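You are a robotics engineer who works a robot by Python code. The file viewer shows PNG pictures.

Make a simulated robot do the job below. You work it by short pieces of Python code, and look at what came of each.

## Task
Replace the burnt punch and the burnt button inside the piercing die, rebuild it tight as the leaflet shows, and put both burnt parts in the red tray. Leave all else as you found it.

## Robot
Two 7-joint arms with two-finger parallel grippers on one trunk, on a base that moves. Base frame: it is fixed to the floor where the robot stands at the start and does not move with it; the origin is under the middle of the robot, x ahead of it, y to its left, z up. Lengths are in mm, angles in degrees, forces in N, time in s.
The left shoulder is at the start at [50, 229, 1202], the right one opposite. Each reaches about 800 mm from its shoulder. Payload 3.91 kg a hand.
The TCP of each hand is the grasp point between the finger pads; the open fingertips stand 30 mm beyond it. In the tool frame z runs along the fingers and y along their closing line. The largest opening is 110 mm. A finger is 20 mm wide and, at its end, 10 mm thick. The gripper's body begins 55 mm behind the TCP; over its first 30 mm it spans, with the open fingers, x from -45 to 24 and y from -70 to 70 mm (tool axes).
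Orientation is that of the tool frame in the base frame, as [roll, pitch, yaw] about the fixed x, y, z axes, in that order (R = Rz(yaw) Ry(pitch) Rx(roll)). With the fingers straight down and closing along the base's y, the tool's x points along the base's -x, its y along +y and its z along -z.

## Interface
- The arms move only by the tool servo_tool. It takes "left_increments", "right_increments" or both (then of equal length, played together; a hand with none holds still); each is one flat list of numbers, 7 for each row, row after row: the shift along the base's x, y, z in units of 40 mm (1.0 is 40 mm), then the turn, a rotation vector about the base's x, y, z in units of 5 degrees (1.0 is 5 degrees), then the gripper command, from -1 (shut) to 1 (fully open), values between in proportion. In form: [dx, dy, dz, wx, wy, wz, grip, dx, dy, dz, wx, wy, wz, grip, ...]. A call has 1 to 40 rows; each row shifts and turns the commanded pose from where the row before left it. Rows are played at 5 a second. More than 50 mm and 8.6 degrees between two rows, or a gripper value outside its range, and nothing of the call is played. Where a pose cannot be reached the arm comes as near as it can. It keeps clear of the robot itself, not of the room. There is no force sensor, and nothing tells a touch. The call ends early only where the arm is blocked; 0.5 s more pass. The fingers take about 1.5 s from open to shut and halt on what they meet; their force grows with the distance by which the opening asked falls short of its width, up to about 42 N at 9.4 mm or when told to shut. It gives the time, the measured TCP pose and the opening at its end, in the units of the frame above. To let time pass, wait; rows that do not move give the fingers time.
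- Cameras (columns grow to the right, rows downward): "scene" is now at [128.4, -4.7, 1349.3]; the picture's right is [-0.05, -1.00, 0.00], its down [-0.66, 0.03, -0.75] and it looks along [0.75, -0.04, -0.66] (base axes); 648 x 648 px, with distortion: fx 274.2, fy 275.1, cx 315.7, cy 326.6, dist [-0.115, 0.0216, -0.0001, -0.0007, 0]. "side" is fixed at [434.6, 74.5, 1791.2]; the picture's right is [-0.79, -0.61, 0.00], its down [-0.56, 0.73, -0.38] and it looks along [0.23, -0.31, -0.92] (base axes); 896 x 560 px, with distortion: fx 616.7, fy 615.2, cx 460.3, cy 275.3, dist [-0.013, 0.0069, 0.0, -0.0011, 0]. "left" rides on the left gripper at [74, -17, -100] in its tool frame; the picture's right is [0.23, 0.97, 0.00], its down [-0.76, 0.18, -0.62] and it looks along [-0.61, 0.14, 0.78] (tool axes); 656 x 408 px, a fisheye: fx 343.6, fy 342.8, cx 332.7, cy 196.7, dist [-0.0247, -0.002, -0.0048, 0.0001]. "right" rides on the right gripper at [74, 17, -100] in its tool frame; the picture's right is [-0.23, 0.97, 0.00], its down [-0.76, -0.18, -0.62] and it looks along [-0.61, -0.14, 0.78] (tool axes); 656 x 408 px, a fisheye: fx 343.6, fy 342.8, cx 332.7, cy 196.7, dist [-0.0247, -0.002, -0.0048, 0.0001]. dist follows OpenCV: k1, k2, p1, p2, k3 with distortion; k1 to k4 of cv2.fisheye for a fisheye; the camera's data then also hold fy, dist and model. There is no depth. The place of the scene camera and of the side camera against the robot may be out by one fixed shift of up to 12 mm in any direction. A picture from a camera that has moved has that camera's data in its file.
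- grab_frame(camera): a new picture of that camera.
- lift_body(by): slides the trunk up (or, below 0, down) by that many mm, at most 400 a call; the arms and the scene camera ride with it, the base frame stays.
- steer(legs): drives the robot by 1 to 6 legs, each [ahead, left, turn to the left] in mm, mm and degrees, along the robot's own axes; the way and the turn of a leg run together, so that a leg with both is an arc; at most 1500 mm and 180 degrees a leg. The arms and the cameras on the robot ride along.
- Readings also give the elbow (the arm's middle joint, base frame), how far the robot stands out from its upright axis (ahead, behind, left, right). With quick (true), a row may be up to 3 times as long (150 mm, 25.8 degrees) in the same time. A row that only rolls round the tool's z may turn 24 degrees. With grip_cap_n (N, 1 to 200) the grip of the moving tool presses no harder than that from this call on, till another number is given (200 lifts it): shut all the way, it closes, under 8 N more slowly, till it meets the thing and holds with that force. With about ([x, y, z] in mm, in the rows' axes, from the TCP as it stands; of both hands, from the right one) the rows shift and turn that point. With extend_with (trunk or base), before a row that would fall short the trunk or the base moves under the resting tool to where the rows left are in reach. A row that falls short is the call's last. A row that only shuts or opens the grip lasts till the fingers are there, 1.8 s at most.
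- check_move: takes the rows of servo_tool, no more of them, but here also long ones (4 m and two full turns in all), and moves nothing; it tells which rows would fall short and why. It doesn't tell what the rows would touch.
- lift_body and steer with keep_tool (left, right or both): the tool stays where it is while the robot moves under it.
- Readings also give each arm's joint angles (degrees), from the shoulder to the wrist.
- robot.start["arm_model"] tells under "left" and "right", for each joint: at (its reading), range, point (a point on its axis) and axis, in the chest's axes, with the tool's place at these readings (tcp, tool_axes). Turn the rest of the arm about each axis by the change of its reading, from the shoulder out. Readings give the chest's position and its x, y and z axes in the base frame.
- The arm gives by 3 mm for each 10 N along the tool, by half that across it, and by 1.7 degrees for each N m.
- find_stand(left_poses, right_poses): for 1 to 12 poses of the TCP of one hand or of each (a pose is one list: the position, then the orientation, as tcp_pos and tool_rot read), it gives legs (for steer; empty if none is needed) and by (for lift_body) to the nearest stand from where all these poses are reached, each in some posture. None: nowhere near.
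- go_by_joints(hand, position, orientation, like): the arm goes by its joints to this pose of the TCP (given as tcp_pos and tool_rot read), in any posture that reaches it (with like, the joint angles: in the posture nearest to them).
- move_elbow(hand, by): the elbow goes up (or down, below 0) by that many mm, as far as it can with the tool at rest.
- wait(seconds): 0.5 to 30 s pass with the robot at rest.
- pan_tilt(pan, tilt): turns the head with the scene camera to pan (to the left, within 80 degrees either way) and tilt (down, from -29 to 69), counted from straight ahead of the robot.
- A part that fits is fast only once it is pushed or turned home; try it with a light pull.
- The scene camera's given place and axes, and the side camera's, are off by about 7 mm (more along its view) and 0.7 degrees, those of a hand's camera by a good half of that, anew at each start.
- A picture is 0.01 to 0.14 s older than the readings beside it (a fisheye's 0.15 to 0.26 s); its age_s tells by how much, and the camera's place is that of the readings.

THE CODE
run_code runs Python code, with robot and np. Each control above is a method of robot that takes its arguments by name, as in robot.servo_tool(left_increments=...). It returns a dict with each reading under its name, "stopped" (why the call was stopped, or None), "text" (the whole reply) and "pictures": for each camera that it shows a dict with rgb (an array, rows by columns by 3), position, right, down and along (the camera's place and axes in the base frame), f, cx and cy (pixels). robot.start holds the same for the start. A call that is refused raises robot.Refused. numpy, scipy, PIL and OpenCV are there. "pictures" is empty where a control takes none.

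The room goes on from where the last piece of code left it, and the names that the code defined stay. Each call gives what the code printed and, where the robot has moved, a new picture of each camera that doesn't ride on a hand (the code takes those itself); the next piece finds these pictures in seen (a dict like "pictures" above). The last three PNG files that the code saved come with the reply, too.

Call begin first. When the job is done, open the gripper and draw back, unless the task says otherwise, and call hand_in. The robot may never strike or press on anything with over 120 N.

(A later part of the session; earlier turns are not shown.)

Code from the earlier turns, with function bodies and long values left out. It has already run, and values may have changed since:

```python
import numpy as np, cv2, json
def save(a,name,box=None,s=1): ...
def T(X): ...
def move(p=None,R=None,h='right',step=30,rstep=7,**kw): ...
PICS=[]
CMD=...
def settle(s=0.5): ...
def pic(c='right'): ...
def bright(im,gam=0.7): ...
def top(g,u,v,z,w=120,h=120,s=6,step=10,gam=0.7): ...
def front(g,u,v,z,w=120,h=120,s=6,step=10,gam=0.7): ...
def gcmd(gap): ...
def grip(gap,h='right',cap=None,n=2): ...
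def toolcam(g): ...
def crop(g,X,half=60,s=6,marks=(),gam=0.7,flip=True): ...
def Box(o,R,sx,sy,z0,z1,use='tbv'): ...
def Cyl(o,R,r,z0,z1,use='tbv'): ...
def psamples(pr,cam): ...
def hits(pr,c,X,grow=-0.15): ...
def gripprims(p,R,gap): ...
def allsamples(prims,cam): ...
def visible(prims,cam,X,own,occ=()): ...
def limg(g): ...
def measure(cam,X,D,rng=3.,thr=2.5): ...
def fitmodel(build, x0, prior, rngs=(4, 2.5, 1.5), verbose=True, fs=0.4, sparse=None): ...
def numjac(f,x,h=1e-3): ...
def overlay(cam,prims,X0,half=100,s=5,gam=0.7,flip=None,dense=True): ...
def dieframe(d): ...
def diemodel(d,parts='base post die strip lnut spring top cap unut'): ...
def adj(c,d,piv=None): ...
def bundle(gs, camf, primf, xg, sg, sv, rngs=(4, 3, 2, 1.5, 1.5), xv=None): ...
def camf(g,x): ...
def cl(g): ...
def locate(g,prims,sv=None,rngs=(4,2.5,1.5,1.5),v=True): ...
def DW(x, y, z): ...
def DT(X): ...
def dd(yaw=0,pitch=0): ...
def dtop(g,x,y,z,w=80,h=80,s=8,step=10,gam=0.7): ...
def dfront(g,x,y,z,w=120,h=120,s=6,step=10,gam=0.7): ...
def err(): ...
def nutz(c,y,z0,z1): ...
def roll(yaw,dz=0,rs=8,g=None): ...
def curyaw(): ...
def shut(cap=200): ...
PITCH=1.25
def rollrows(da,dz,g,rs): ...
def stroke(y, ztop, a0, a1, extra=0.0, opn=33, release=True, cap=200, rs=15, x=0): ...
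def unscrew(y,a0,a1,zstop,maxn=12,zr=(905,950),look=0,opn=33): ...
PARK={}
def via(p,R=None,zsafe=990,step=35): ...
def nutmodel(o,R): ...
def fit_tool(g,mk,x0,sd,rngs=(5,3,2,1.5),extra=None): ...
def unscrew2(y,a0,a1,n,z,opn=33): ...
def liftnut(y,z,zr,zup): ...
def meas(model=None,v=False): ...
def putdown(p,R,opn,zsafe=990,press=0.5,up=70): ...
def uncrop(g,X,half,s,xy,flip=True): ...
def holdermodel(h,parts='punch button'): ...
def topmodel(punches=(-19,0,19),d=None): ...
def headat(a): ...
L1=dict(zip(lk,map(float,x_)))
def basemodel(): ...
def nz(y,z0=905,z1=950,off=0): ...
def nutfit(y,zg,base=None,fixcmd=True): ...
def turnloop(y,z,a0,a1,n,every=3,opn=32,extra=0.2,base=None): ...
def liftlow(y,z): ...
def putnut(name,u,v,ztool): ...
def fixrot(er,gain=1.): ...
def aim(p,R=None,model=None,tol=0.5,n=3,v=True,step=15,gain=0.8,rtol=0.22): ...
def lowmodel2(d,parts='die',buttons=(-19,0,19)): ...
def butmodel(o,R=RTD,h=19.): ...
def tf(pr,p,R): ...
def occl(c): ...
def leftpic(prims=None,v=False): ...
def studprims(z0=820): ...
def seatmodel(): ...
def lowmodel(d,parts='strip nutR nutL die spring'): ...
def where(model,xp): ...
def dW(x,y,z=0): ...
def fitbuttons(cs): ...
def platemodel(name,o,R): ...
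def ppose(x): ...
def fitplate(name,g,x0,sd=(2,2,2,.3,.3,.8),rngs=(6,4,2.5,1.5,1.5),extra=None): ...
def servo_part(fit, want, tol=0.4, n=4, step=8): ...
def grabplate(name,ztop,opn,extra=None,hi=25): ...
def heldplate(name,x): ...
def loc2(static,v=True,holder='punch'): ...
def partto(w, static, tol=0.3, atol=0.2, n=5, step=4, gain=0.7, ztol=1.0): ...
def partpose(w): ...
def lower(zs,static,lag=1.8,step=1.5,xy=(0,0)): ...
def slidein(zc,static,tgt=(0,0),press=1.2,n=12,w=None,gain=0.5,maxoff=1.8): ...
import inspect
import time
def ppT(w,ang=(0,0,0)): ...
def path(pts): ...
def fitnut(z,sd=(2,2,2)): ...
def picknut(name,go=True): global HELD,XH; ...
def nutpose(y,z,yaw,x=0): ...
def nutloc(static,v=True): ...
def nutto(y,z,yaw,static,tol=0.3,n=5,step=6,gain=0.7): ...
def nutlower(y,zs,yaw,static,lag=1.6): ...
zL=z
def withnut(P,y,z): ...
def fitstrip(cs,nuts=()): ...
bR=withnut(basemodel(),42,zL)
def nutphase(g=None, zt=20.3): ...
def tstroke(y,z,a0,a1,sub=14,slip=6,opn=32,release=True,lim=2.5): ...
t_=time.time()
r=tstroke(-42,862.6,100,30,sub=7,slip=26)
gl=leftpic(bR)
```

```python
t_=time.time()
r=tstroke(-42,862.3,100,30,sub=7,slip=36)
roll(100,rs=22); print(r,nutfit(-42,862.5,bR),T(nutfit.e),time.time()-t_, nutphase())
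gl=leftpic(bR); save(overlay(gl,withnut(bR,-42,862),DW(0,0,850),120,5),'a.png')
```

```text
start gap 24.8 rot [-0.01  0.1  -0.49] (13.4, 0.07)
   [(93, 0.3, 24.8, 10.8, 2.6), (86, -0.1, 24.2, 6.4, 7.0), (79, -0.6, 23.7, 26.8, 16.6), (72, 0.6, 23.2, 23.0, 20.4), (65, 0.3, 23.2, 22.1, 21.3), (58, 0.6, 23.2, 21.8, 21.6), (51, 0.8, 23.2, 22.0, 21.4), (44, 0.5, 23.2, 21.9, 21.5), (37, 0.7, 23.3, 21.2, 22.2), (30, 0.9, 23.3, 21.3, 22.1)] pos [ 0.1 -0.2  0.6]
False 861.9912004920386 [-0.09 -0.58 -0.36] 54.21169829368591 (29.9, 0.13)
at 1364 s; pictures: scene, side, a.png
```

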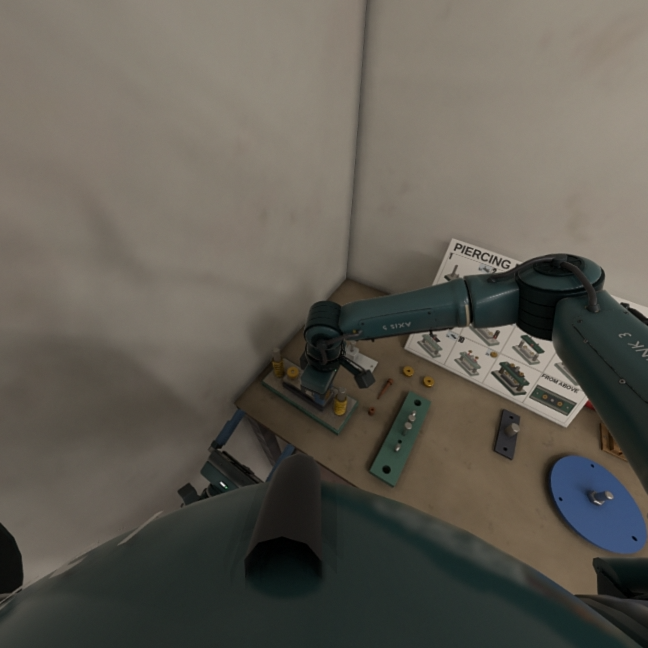

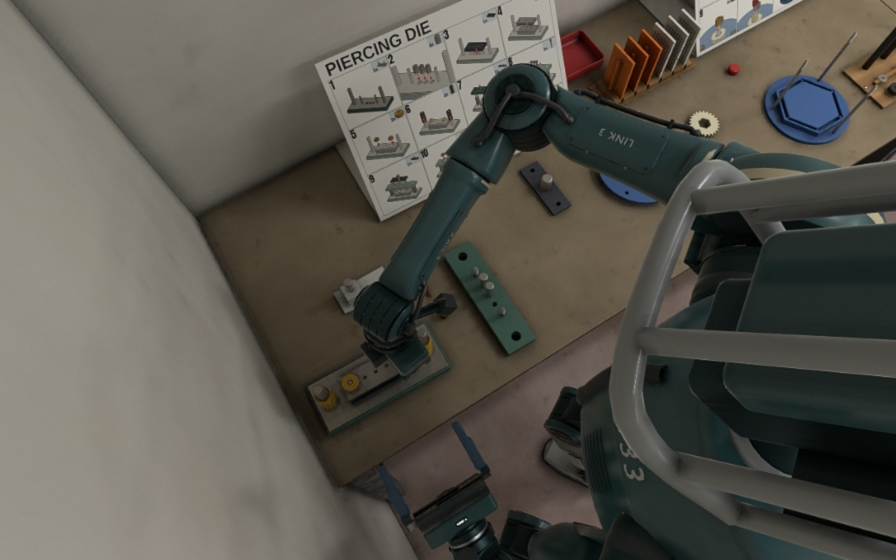

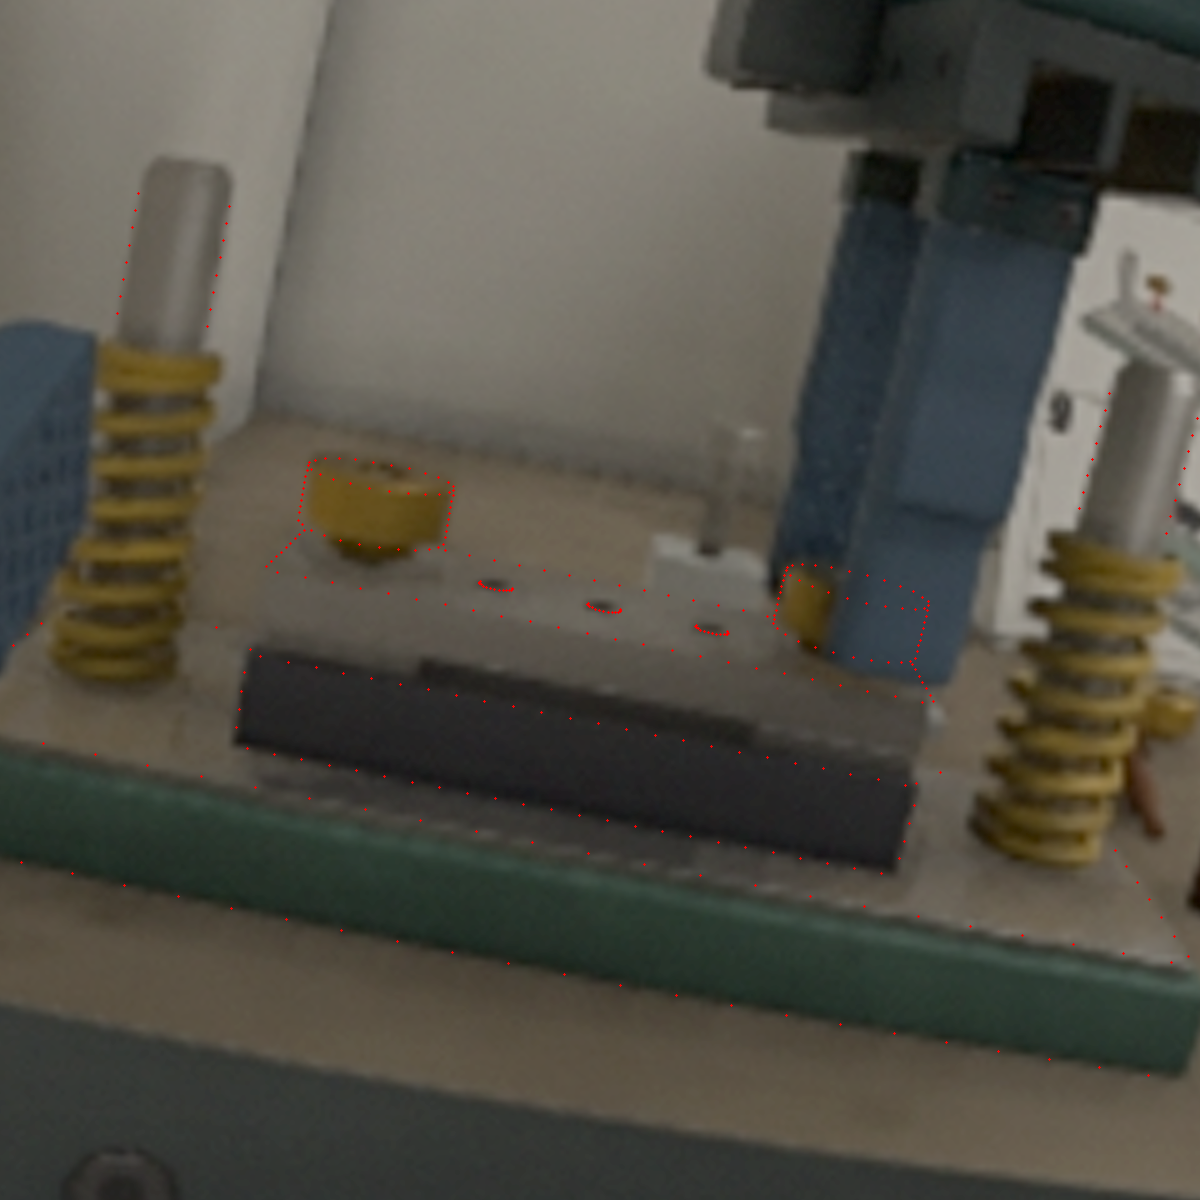

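```python
move(DW(0,-42,912),None,step=10); move(DW(0,0,915),dd(90),step=15); grip(52); settle()
zR=862
bm=withnut(withnut(basemodel(),42,zL),-42,zR)
c1=meas(bm,True); gl=leftpic(bm)
print(fitstrip([c1,gl],[(42,zL),(-42,zR)]),bundle.med,bundle.sd[:4])
print([(g['id'],np.round(T(g['tcp'])).astype(int).tolist()) for g in PICS if g['cam']=='left'][:80])
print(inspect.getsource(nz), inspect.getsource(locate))
GNOW=(c1,gl)
```

```text
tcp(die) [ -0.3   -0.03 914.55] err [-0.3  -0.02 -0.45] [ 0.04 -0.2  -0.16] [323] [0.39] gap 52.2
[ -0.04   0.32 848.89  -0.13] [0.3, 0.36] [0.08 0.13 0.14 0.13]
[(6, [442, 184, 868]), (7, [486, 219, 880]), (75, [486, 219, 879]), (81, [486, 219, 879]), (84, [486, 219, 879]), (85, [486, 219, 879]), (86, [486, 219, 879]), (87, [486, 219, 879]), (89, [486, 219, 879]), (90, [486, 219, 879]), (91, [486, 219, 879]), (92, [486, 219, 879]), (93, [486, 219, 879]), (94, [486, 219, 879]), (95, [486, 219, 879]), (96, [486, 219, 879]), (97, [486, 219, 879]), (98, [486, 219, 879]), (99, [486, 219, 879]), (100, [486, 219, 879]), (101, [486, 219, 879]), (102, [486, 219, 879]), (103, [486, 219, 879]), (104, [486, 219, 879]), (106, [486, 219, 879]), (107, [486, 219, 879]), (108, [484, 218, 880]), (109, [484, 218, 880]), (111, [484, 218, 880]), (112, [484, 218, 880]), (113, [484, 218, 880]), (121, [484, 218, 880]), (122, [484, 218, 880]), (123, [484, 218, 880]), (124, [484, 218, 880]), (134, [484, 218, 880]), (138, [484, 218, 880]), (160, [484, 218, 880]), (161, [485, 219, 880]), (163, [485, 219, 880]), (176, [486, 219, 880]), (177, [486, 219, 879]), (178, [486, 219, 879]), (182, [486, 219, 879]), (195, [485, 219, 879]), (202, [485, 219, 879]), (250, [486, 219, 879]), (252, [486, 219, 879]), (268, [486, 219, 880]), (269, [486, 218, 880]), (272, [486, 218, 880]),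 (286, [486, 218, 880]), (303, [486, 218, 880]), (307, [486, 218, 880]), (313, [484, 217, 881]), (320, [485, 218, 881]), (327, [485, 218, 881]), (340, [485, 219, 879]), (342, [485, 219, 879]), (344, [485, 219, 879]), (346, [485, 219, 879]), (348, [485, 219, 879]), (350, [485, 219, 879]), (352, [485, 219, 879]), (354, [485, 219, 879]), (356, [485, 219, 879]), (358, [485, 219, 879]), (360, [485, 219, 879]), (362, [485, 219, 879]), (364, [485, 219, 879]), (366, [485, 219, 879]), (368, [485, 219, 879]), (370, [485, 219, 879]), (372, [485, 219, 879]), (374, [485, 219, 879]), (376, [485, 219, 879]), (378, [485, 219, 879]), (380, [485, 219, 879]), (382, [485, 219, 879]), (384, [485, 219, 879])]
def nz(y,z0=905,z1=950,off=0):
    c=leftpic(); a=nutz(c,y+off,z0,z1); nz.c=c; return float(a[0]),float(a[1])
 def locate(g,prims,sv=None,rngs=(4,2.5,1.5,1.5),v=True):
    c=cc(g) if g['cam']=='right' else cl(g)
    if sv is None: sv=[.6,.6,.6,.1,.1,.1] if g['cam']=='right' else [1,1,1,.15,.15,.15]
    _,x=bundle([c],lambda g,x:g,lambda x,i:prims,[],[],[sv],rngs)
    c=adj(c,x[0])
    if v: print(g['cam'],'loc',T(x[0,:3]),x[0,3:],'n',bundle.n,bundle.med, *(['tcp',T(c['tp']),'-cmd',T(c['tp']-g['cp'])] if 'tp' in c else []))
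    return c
at 1368 s; pictures: scene, side
```

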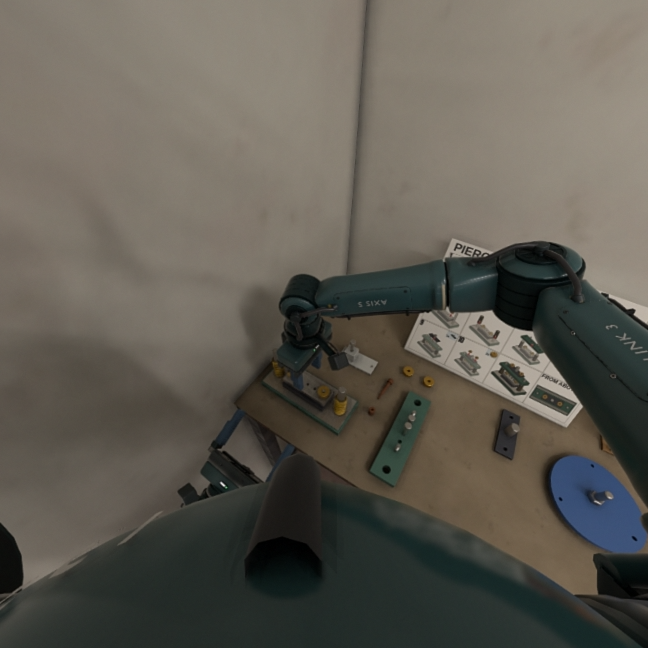

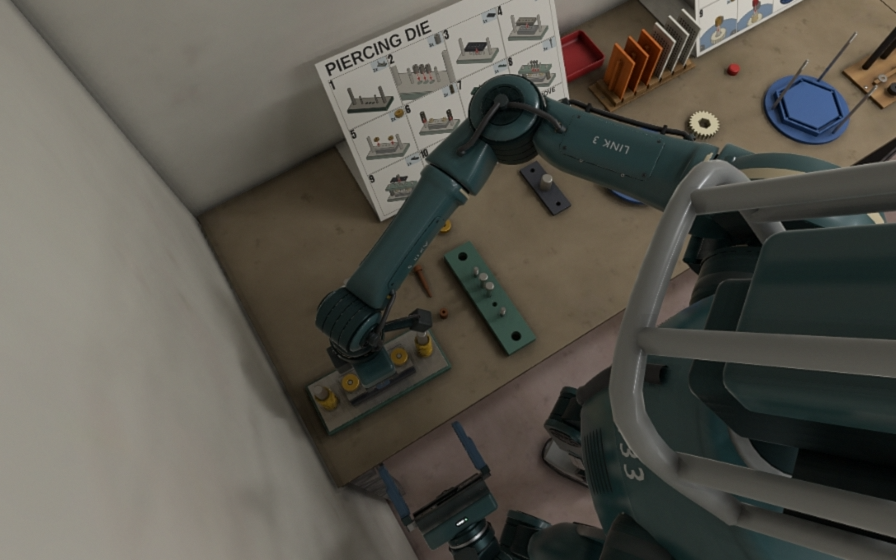

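```python
bm0=lowmodel(L1,'die strip nutLx nutRx')
ims=[]
for i in (7,177,182,195):
    c=locate(PICS[i],bm0,v=False); print(i,[np.round(nutz(c,y,845,875),2) for y in (42,-42)],bundle.med); ims.append(crop(c,DW(0,-42,856),40,6,flip=False))
c=GNOW[1]; print('now',[np.round(nutz(c,y,845,875),2) for y in (42,-42)]); ims.append(crop(c,DW(0,-42,856),40,6,flip=False))
save(np.hstack(ims[2:]),'a.png')
```

```text
7 [array([861.25, 849.75]), array([861.15, 849.85])] [0.38]
177 [array([861.65, 849.85]), array([861.65, 850.05])] [0.31]
182 [array([861.65, 849.95]), array([861.65, 850.05])] [0.28]
195 [array([861.55, 849.95]), array([861.65, 850.05])] [0.31]
now [array([865.85, 851.65]), array([861.45, 849.75])]
at 1368 s; pictures: a.png
```

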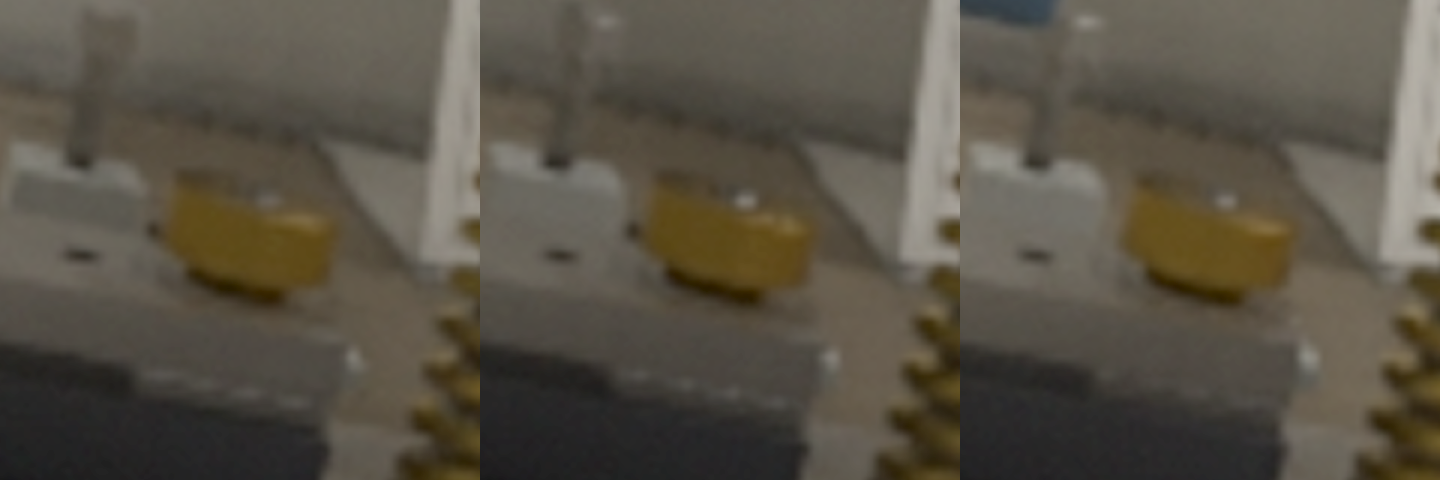

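```python
t_=time.time()
bL=withnut(basemodel(),-42,862.3)
grip(32); move(DW(0,42,915),dd(90),step=15); aim(DW(0,42,897),dd(90),bL,tol=0.6,n=3)
move(DW(0,42,zL+20.3),None,step=4); roll(92)
z=nutfit(42,zL,bL); print(z,T(nutfit.e))
z=turnloop(42,z,92,28,6,every=3,opn=32,extra=0,base=bL); zL=z
r=tstroke(42,zL,92,28,sub=16,slip=40,lim=0.5); print(r,time.time()-t_)
```

```text
aim 1 tcp(die) [ -0.42  42.13 897.6 ] err [-0.41  0.15  0.6 ] [-0.07  0.08 -0.15]
863.7923520002139 [-0.23  0.44  0.44]
2 exp 863.13 seen 863.46 aim err [0.28 1.02 0.57] gap 23.2 rot -0.5 36
5 exp 862.63 seen 863.01 aim err [-0.58 -0.23  0.85] gap 24.4 rot -0.5 61
start gap 24.4 rot [ 0.2   0.   -0.59] (9.2, 0.19)
   [(76, -0.1, 24.4, 9.1, 0.1), (60, -0.2, 24.4, 7.6, 1.6), (44, -0.2, 24.4, 8.3, 0.9), (28, -0.5, 24.4, 9.0, 0.2)] pos [ 0.9 -0.6  1.4]
False 88.55964922904968
at 1404 s; pictures: scene, side
```

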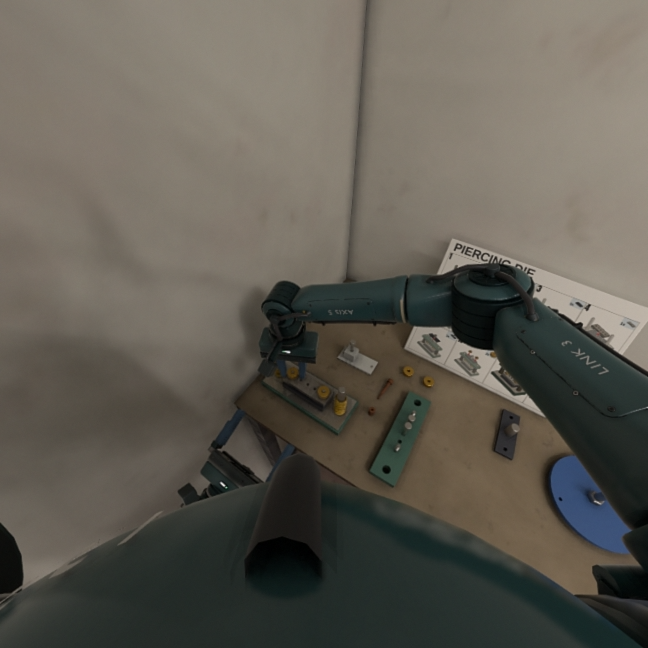

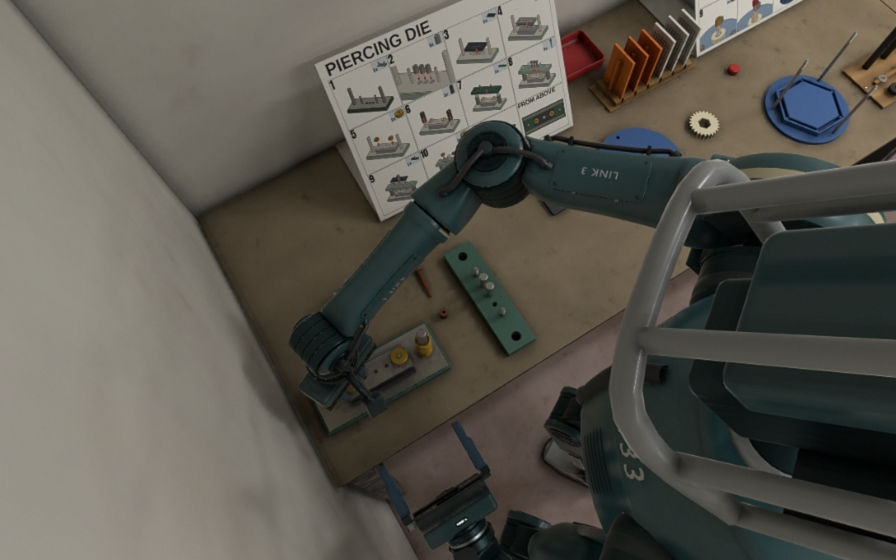

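```python
t_=time.time()
for k in range(2): print(stroke(42,862.7-0.2*k,92,28,0,32))
roll(92,rs=22); z=nutfit(42,862.4,bL); print(z,T(nutfit.e))
for k in range(3):
    r=tstroke(42,862.4,92,28,sub=10.7,slip=60,lim=0.55)
    if r: break
roll(92,rs=22); z=nutfit(42,862.4,bL); print(r,z,T(nutfit.e),time.time()-t_)
```

```text
('e', array([0.59, 0.85, 0.12]), array([ 0.13, -0.05, -0.69]), 'gap', 22.8)
('e', array([-1.14,  0.07,  1.64]), array([ 0.22, -0.  , -0.19]), 'gap', 24.9)
862.3442092313138 [-0.15 -0.35  1.08]
start gap 23.1 rot [ 0.1   0.   -0.59] (18.9, 0.11)
   [(81, -0.2, 23.1, 20.0, -1.1), (71, -0.3, 23.1, 20.1, -1.2), (60, -0.3, 23.1, 21.7, -2.8), (49, -0.4, 23.1, 22.0, -3.1), (39, -0.2, 23.1, 22.1, -3.2), (28, -0.1, 23.1, 22.0, -3.1)] pos [0.3 0.2 0.4]
start gap 24.4 rot [ 0.2   0.2  -0.39] (29.5, 0.07)
   [(81, -0.0, 24.4, 26.5, 3.0), (71, -0.4, 24.1, 17.4, 12.1), (60, -0.2, 23.0, 7.4, 22.1), (49, 0.1, 23.0, 8.0, 21.5), (39, 0.1, 23.0, 8.1, 21.4), (28, 0.0, 23.0, 6.6, 22.9)] pos [1.3 0.2 1.2]
start gap 24.7 rot [-0.    0.2  -0.59] (9.0, 0.21)
   [(81, -0.6, 23.6, 3.3, 5.7), (71, 0.1, 22.9, 20.5, 18.5), (60, 0.0, 22.9, 22.2, 16.8), (49, 0.1, 22.9, 21.8, 17.2), (39, 0.3, 22.9, 22.3, 16.7), (28, 0.5, 23.0, 21.2, 17.8)] pos [-0.2  0.6  0.2]
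False 862.0230828493238 [-0.58  0.11  1.28] 123.66591310501099
at 1440 s; pictures: scene, side
```

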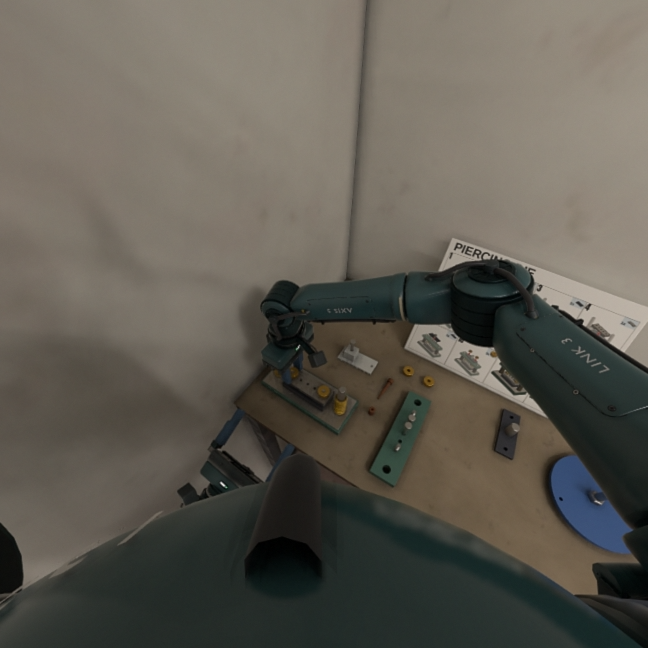

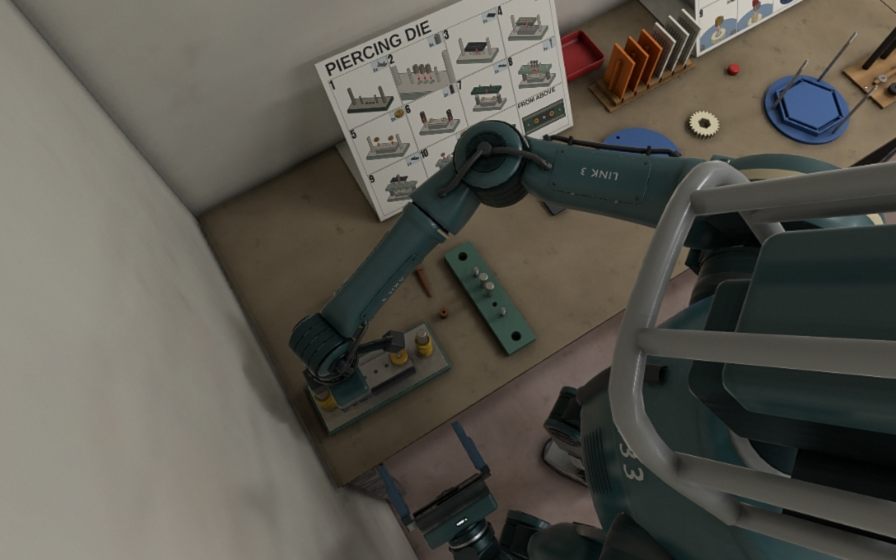

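```python
move(DW(0,42,912),None,step=10); move(DW(0,0,925),dd(90),step=15); grip(52); settle()
zL=862.2; zR=862.2
bm=withnut(withnut(basemodel(),42,zL),-42,zR)
c1=meas(bm,True); gl=leftpic(bm)
XS=fitstrip([c1,gl],[(42,zL),(-42,zR)]); print(XS,bundle.med,bundle.sd[:4])
for k in range(2):
    c=leftpic(bm0); print('now',[np.round(nutz(c,y,845,875),2) for y in (42,-42)])
save(overlay(fitstrip.c[0],fitstrip.m,DW(0,0,846),130,5),'a.png');save(crop(c,DW(0,0,850),120,5,flip=False),'b.png')
```

```text
tcp(die) [  0.62   0.43 924.49] err [ 0.63  0.41 -0.51] [ 0.19 -0.06 -0.56] [317] [0.36] gap 52.4
[ -0.08   0.44 848.96  -0.1 ] [0.29, 0.36] [0.09 0.13 0.14 0.14]
now [array([861.55, 849.85]), array([861.55, 849.75])]
now [array([861.45, 849.95]), array([861.55, 849.75])]
at 1443 s; pictures: scene, side, a.png, b.png
```

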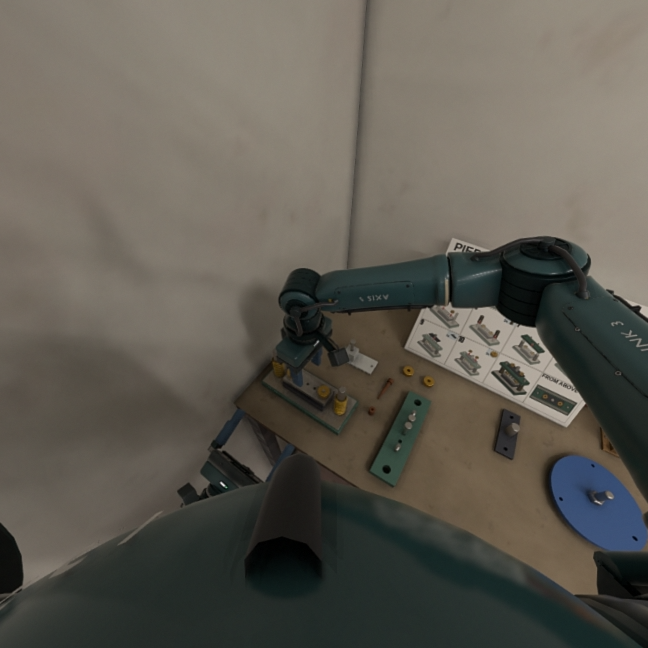

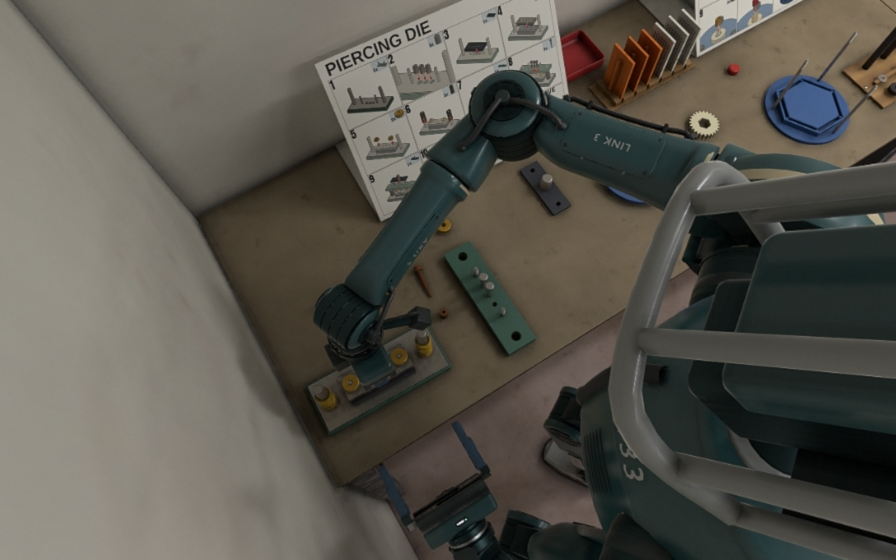

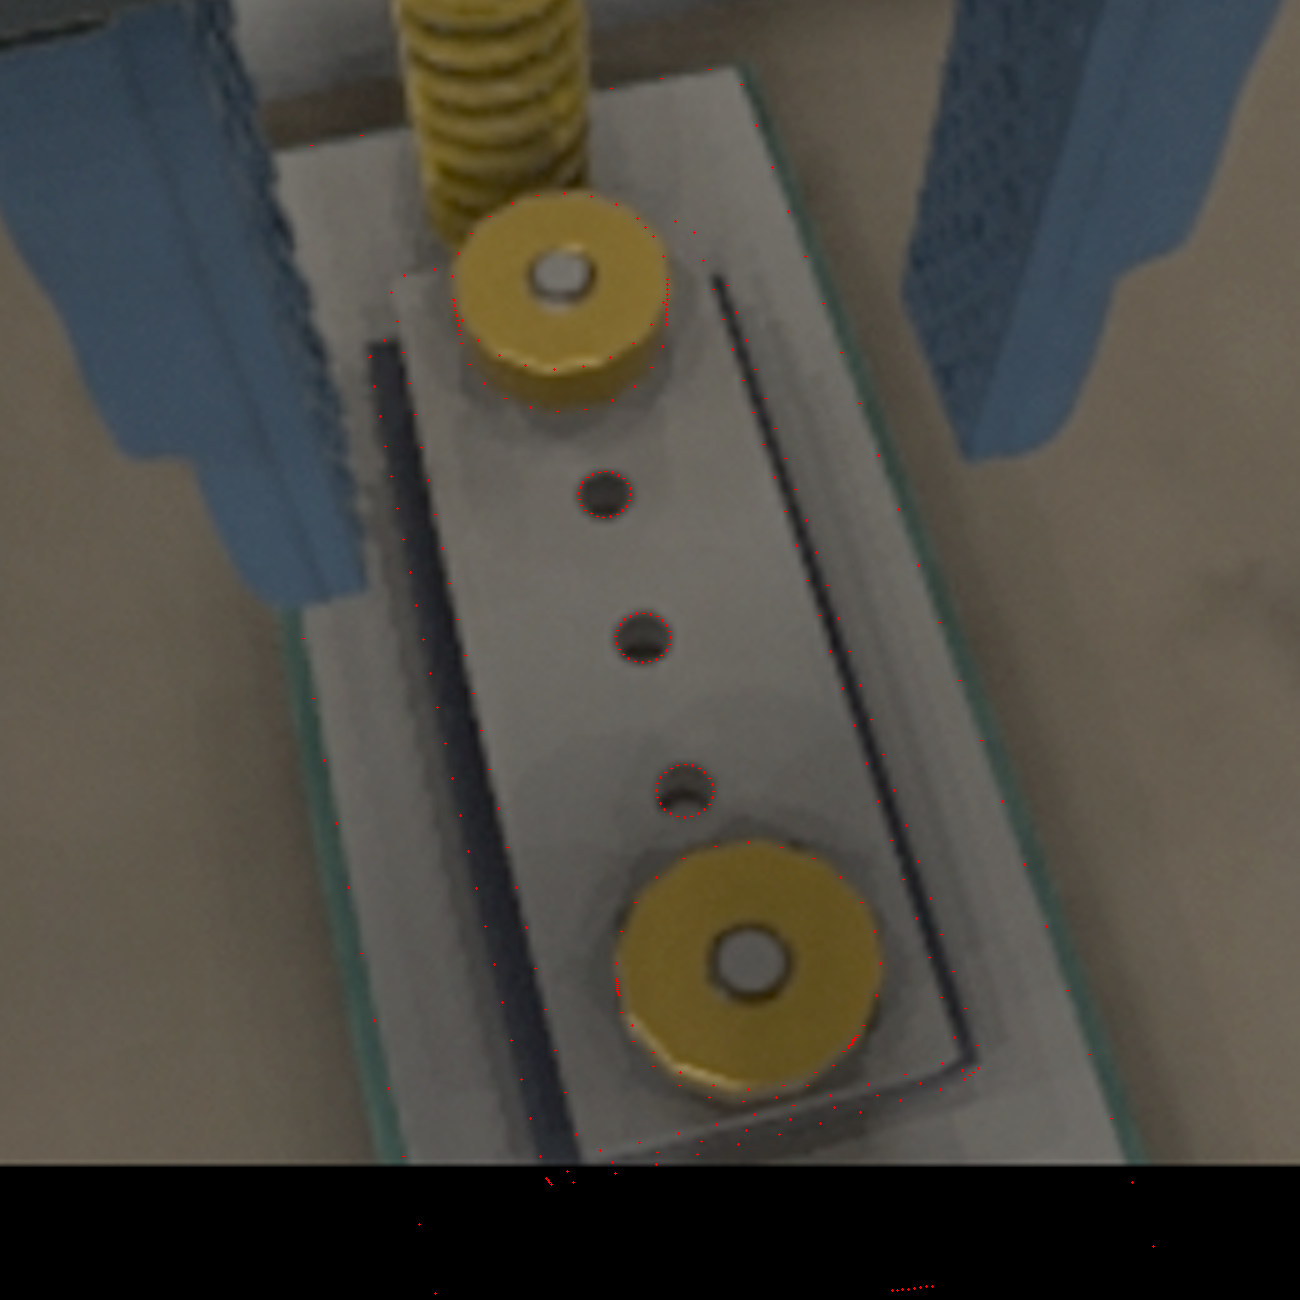

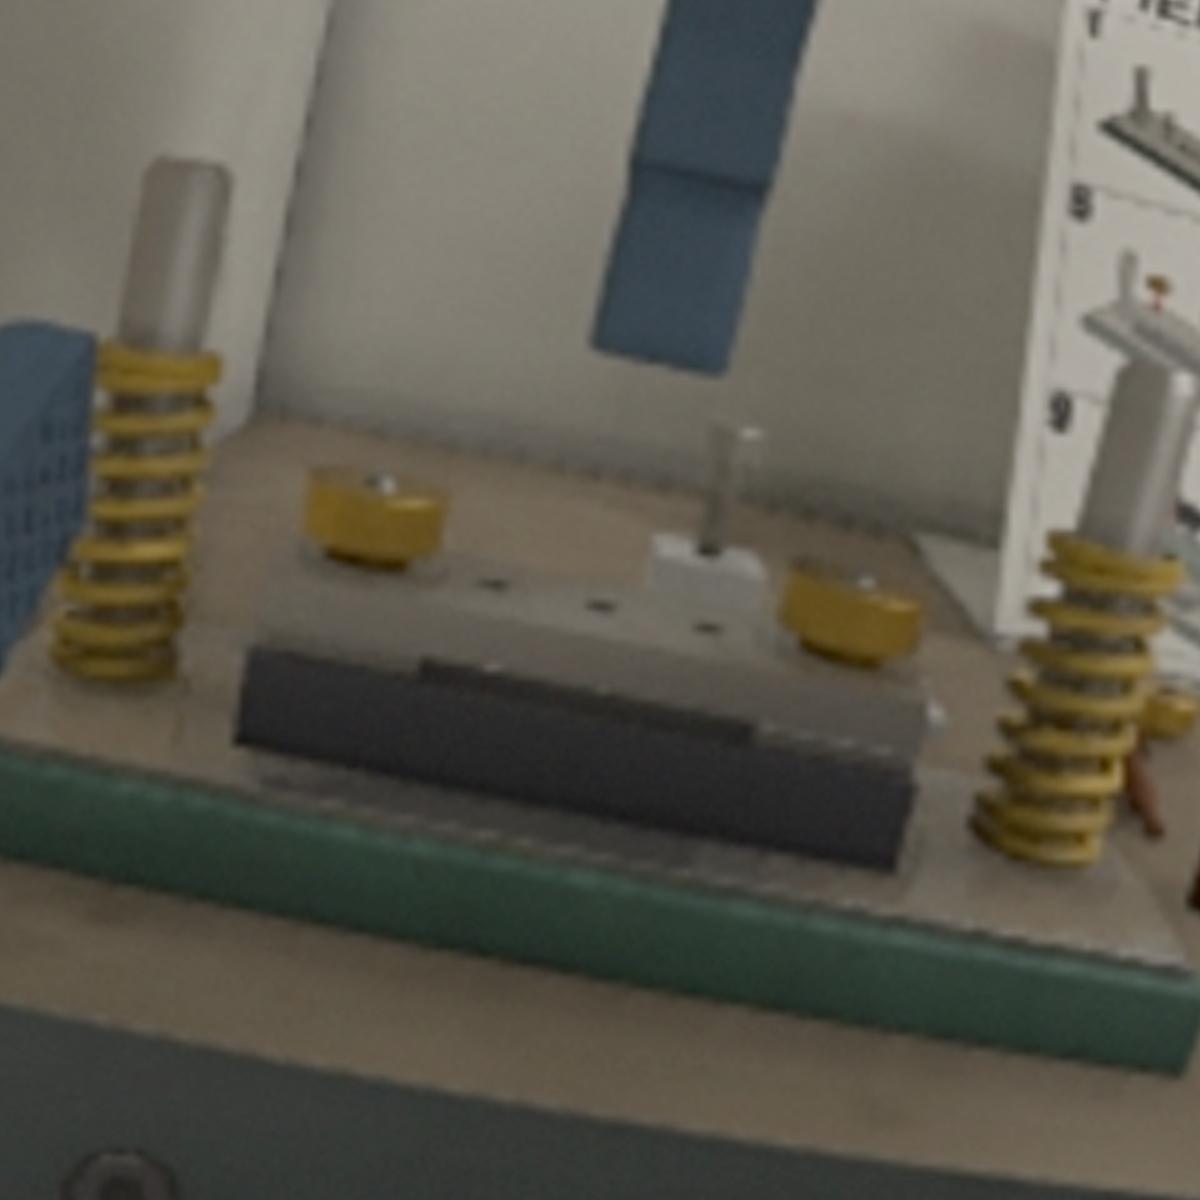

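```python
t_=time.time()
grip(32); move(DW(0,42,915),dd(90),step=15); settle(); meas(bm,True); fixrot(meas.er,0.7)
aim(DW(0,42,897),dd(90),bm,tol=0.6,n=3)
move(DW(0,42,862.2+20.3),None,step=4)
r=tstroke(42,862.2,73,43,sub=5,slip=20,lim=1.05)
roll(92,rs=22); z=nutfit(42,862.2,bL); print(r,z,T(nutfit.e),time.time()-t_)
move(DW(0,42,912),None,step=10); move(DW(0,0,925),dd(90),step=15); grip(52); settle()
for k in range(2):
    c=leftpic(bm0); print('now',[np.round(nutz(c,y,845,875),2) for y in (42,-42)])
```

```text
tcp(die) [  1.57  42.28 915.72] err [1.57 0.24 0.72] [-0.01 -0.04 -0.42] [203] [0.34] gap 32.2
aim 2 tcp(die) [ -0.55  41.68 896.85] err [-0.55 -0.31 -0.15] [ 0.04 -0.06 -0.03]
start gap 23.2 rot [-0.13 -0.06  0.01] (6.5, 0.11)
   [(68, 1.6, 23.2, 7.5, -1.0)] pos [-0.5  2.2 -1.3]
True 861.9112538546458 [-0.9  -0.32 -0.31] 30.022056341171265
now [array([861.45, 849.95]), array([861.55, 849.75])]
now [array([861.45, 850.05]), array([861.45, 849.75])]
at 1458 s; pictures: scene, side
```

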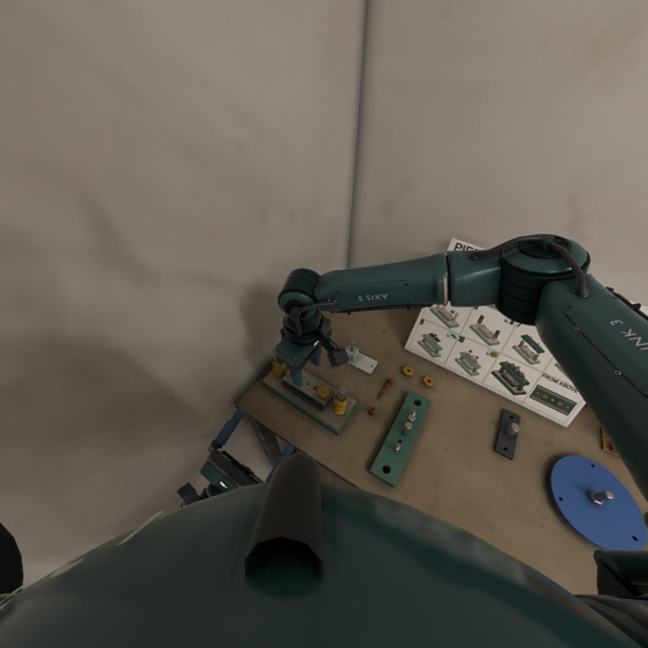

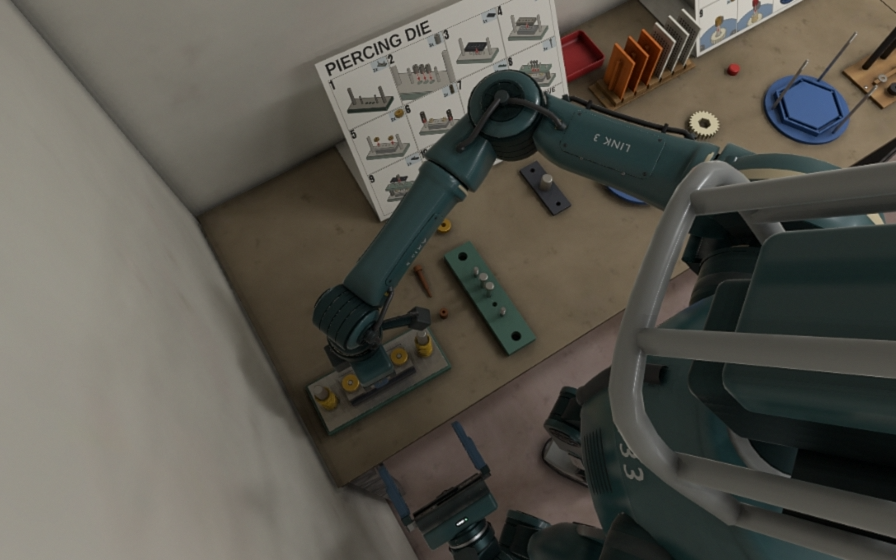

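```python
t_=time.time()
p,R=PARK['top']; print(T(p))
grip(68)
via(p+[0,0,110],R,zsafe=990)
pup=lambda o,R:[q for y in(0,19) for q in (Cyl(o+R@[0,y,0],R,4.8,0,36,''),Cyl(o+R@[0,y,0],R,8.5,35,45.5,''))]
x=grabplate('top',15.6,68,extra=pup,hi=30)
print(x,time.time()-t_)
save(overlay(fitplate.c,fitplate.m,np.array([10,0,15.]),190,3),'a.png')
```

```text
[675.   -8.  831.4]
  part in tool [-0.99 -1.47 44.93 -0.    0.05  0.01] [0.29]
  part in tool [-0.22 -0.22 45.76 -0.    0.04  0.03] [0.28]
  part in tool [-0.82  0.43 16.27  0.04  0.04  0.09] [0.43]
  part in tool [-0.25 -0.17 15.48  0.02  0.05  0.05] [0.26]
[-0.25 -0.17 15.48  0.02  0.05  0.05] 27.449409008026123
at 1472 s; pictures: scene, side, a.png
```

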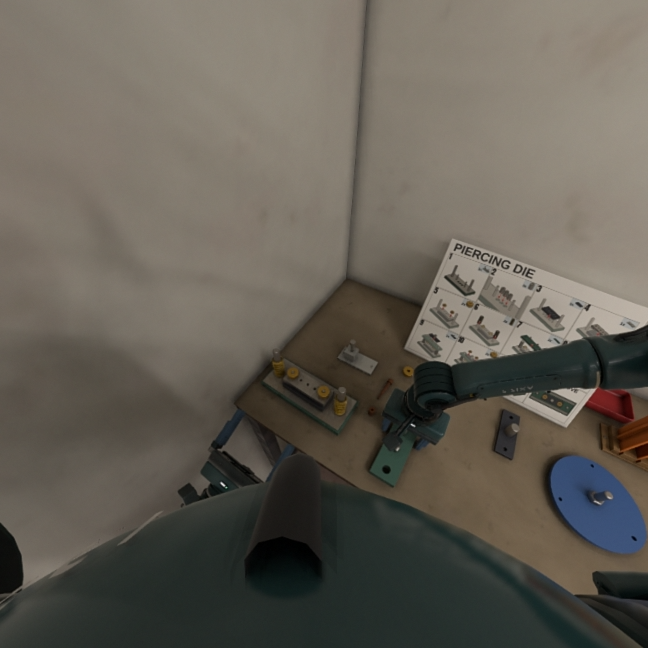

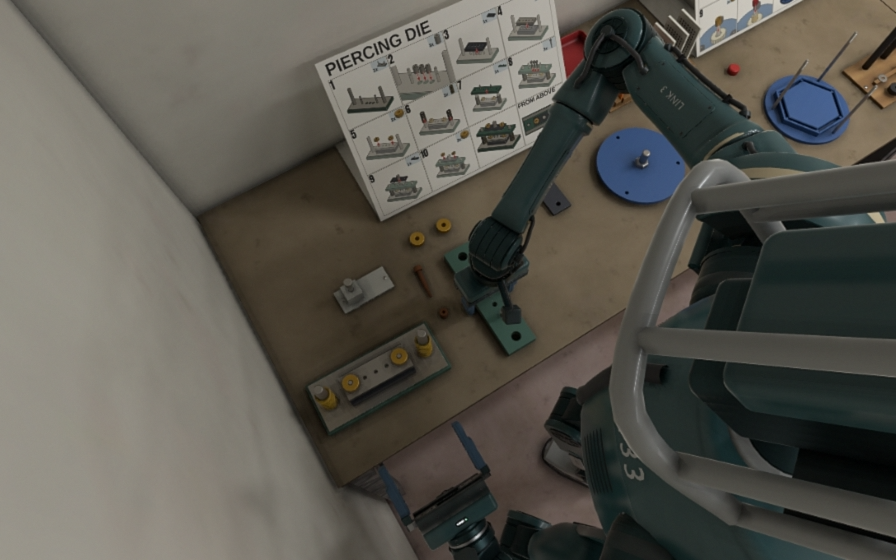

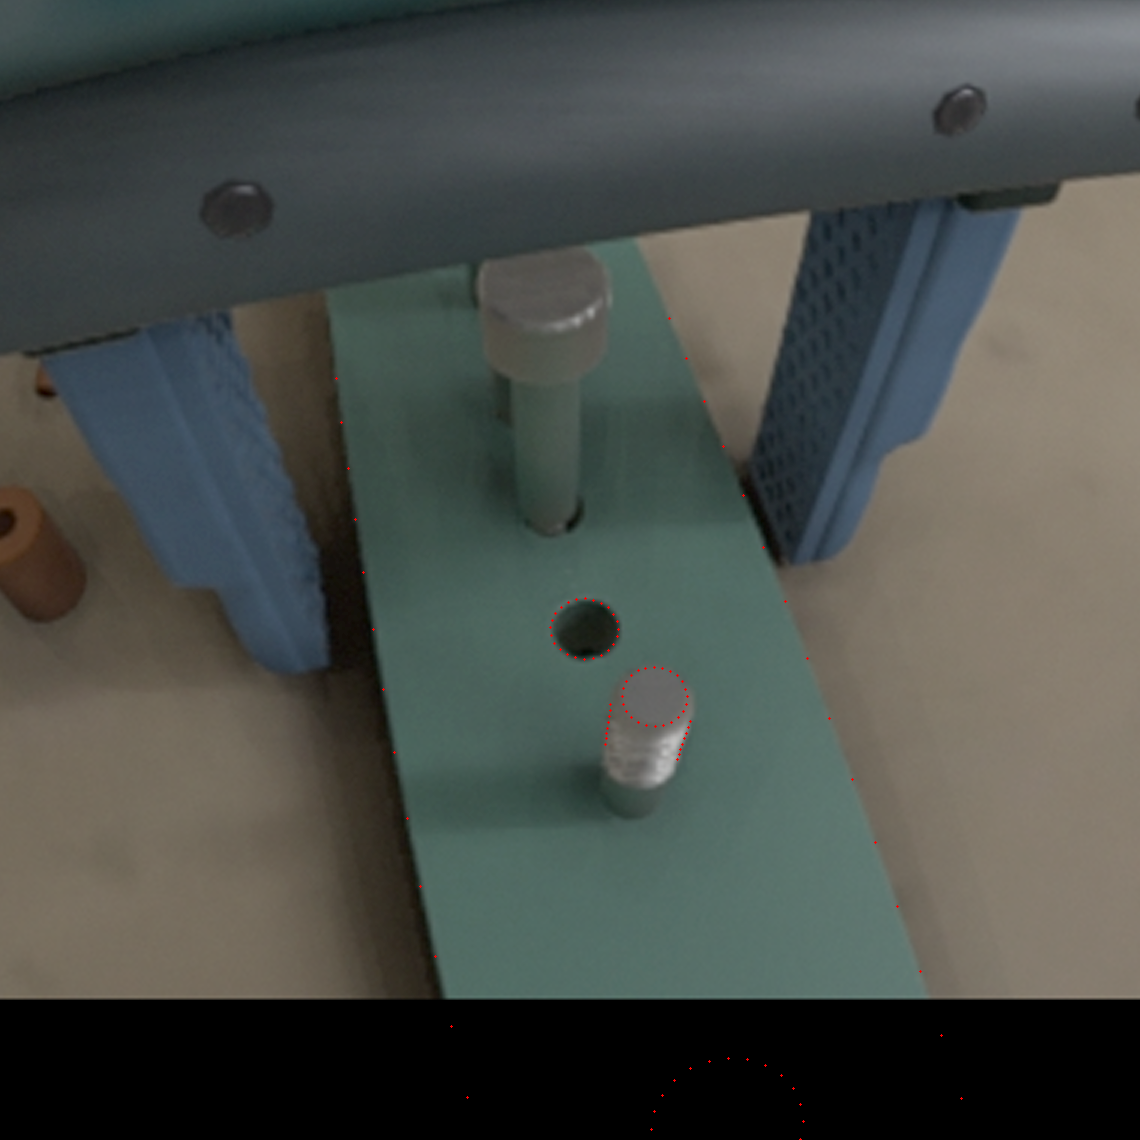

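```python
t_=time.time()
print(shut(200)); p0=CMD['right'][0].copy()
move(p0+[0,0,12],None,step=2); settle(); g1=pic(); print(err())
move(p0+[0,0,48],None,step=4); settle(); g2=pic(); print(err())
save(np.hstack([g1['rgb'][::-1,::-1],g2['rgb'][::-1,::-1]]),'a.png',s=1.4)
gl=pic('left'); save(gl,'b.png',box=(400,120,656,340),s=4)
```

```text
53.8
('e', array([ 0.82, -0.2 , -0.04]), array([-0.  , -0.1 , -0.01]), 'gap', 53.8)
('e', array([ 0.3 ,  0.89, -0.44]), array([-0.  , -0.1 , -0.01]), 'gap', 53.8)
at 1478 s; pictures: scene, side, a.png, b.png
```

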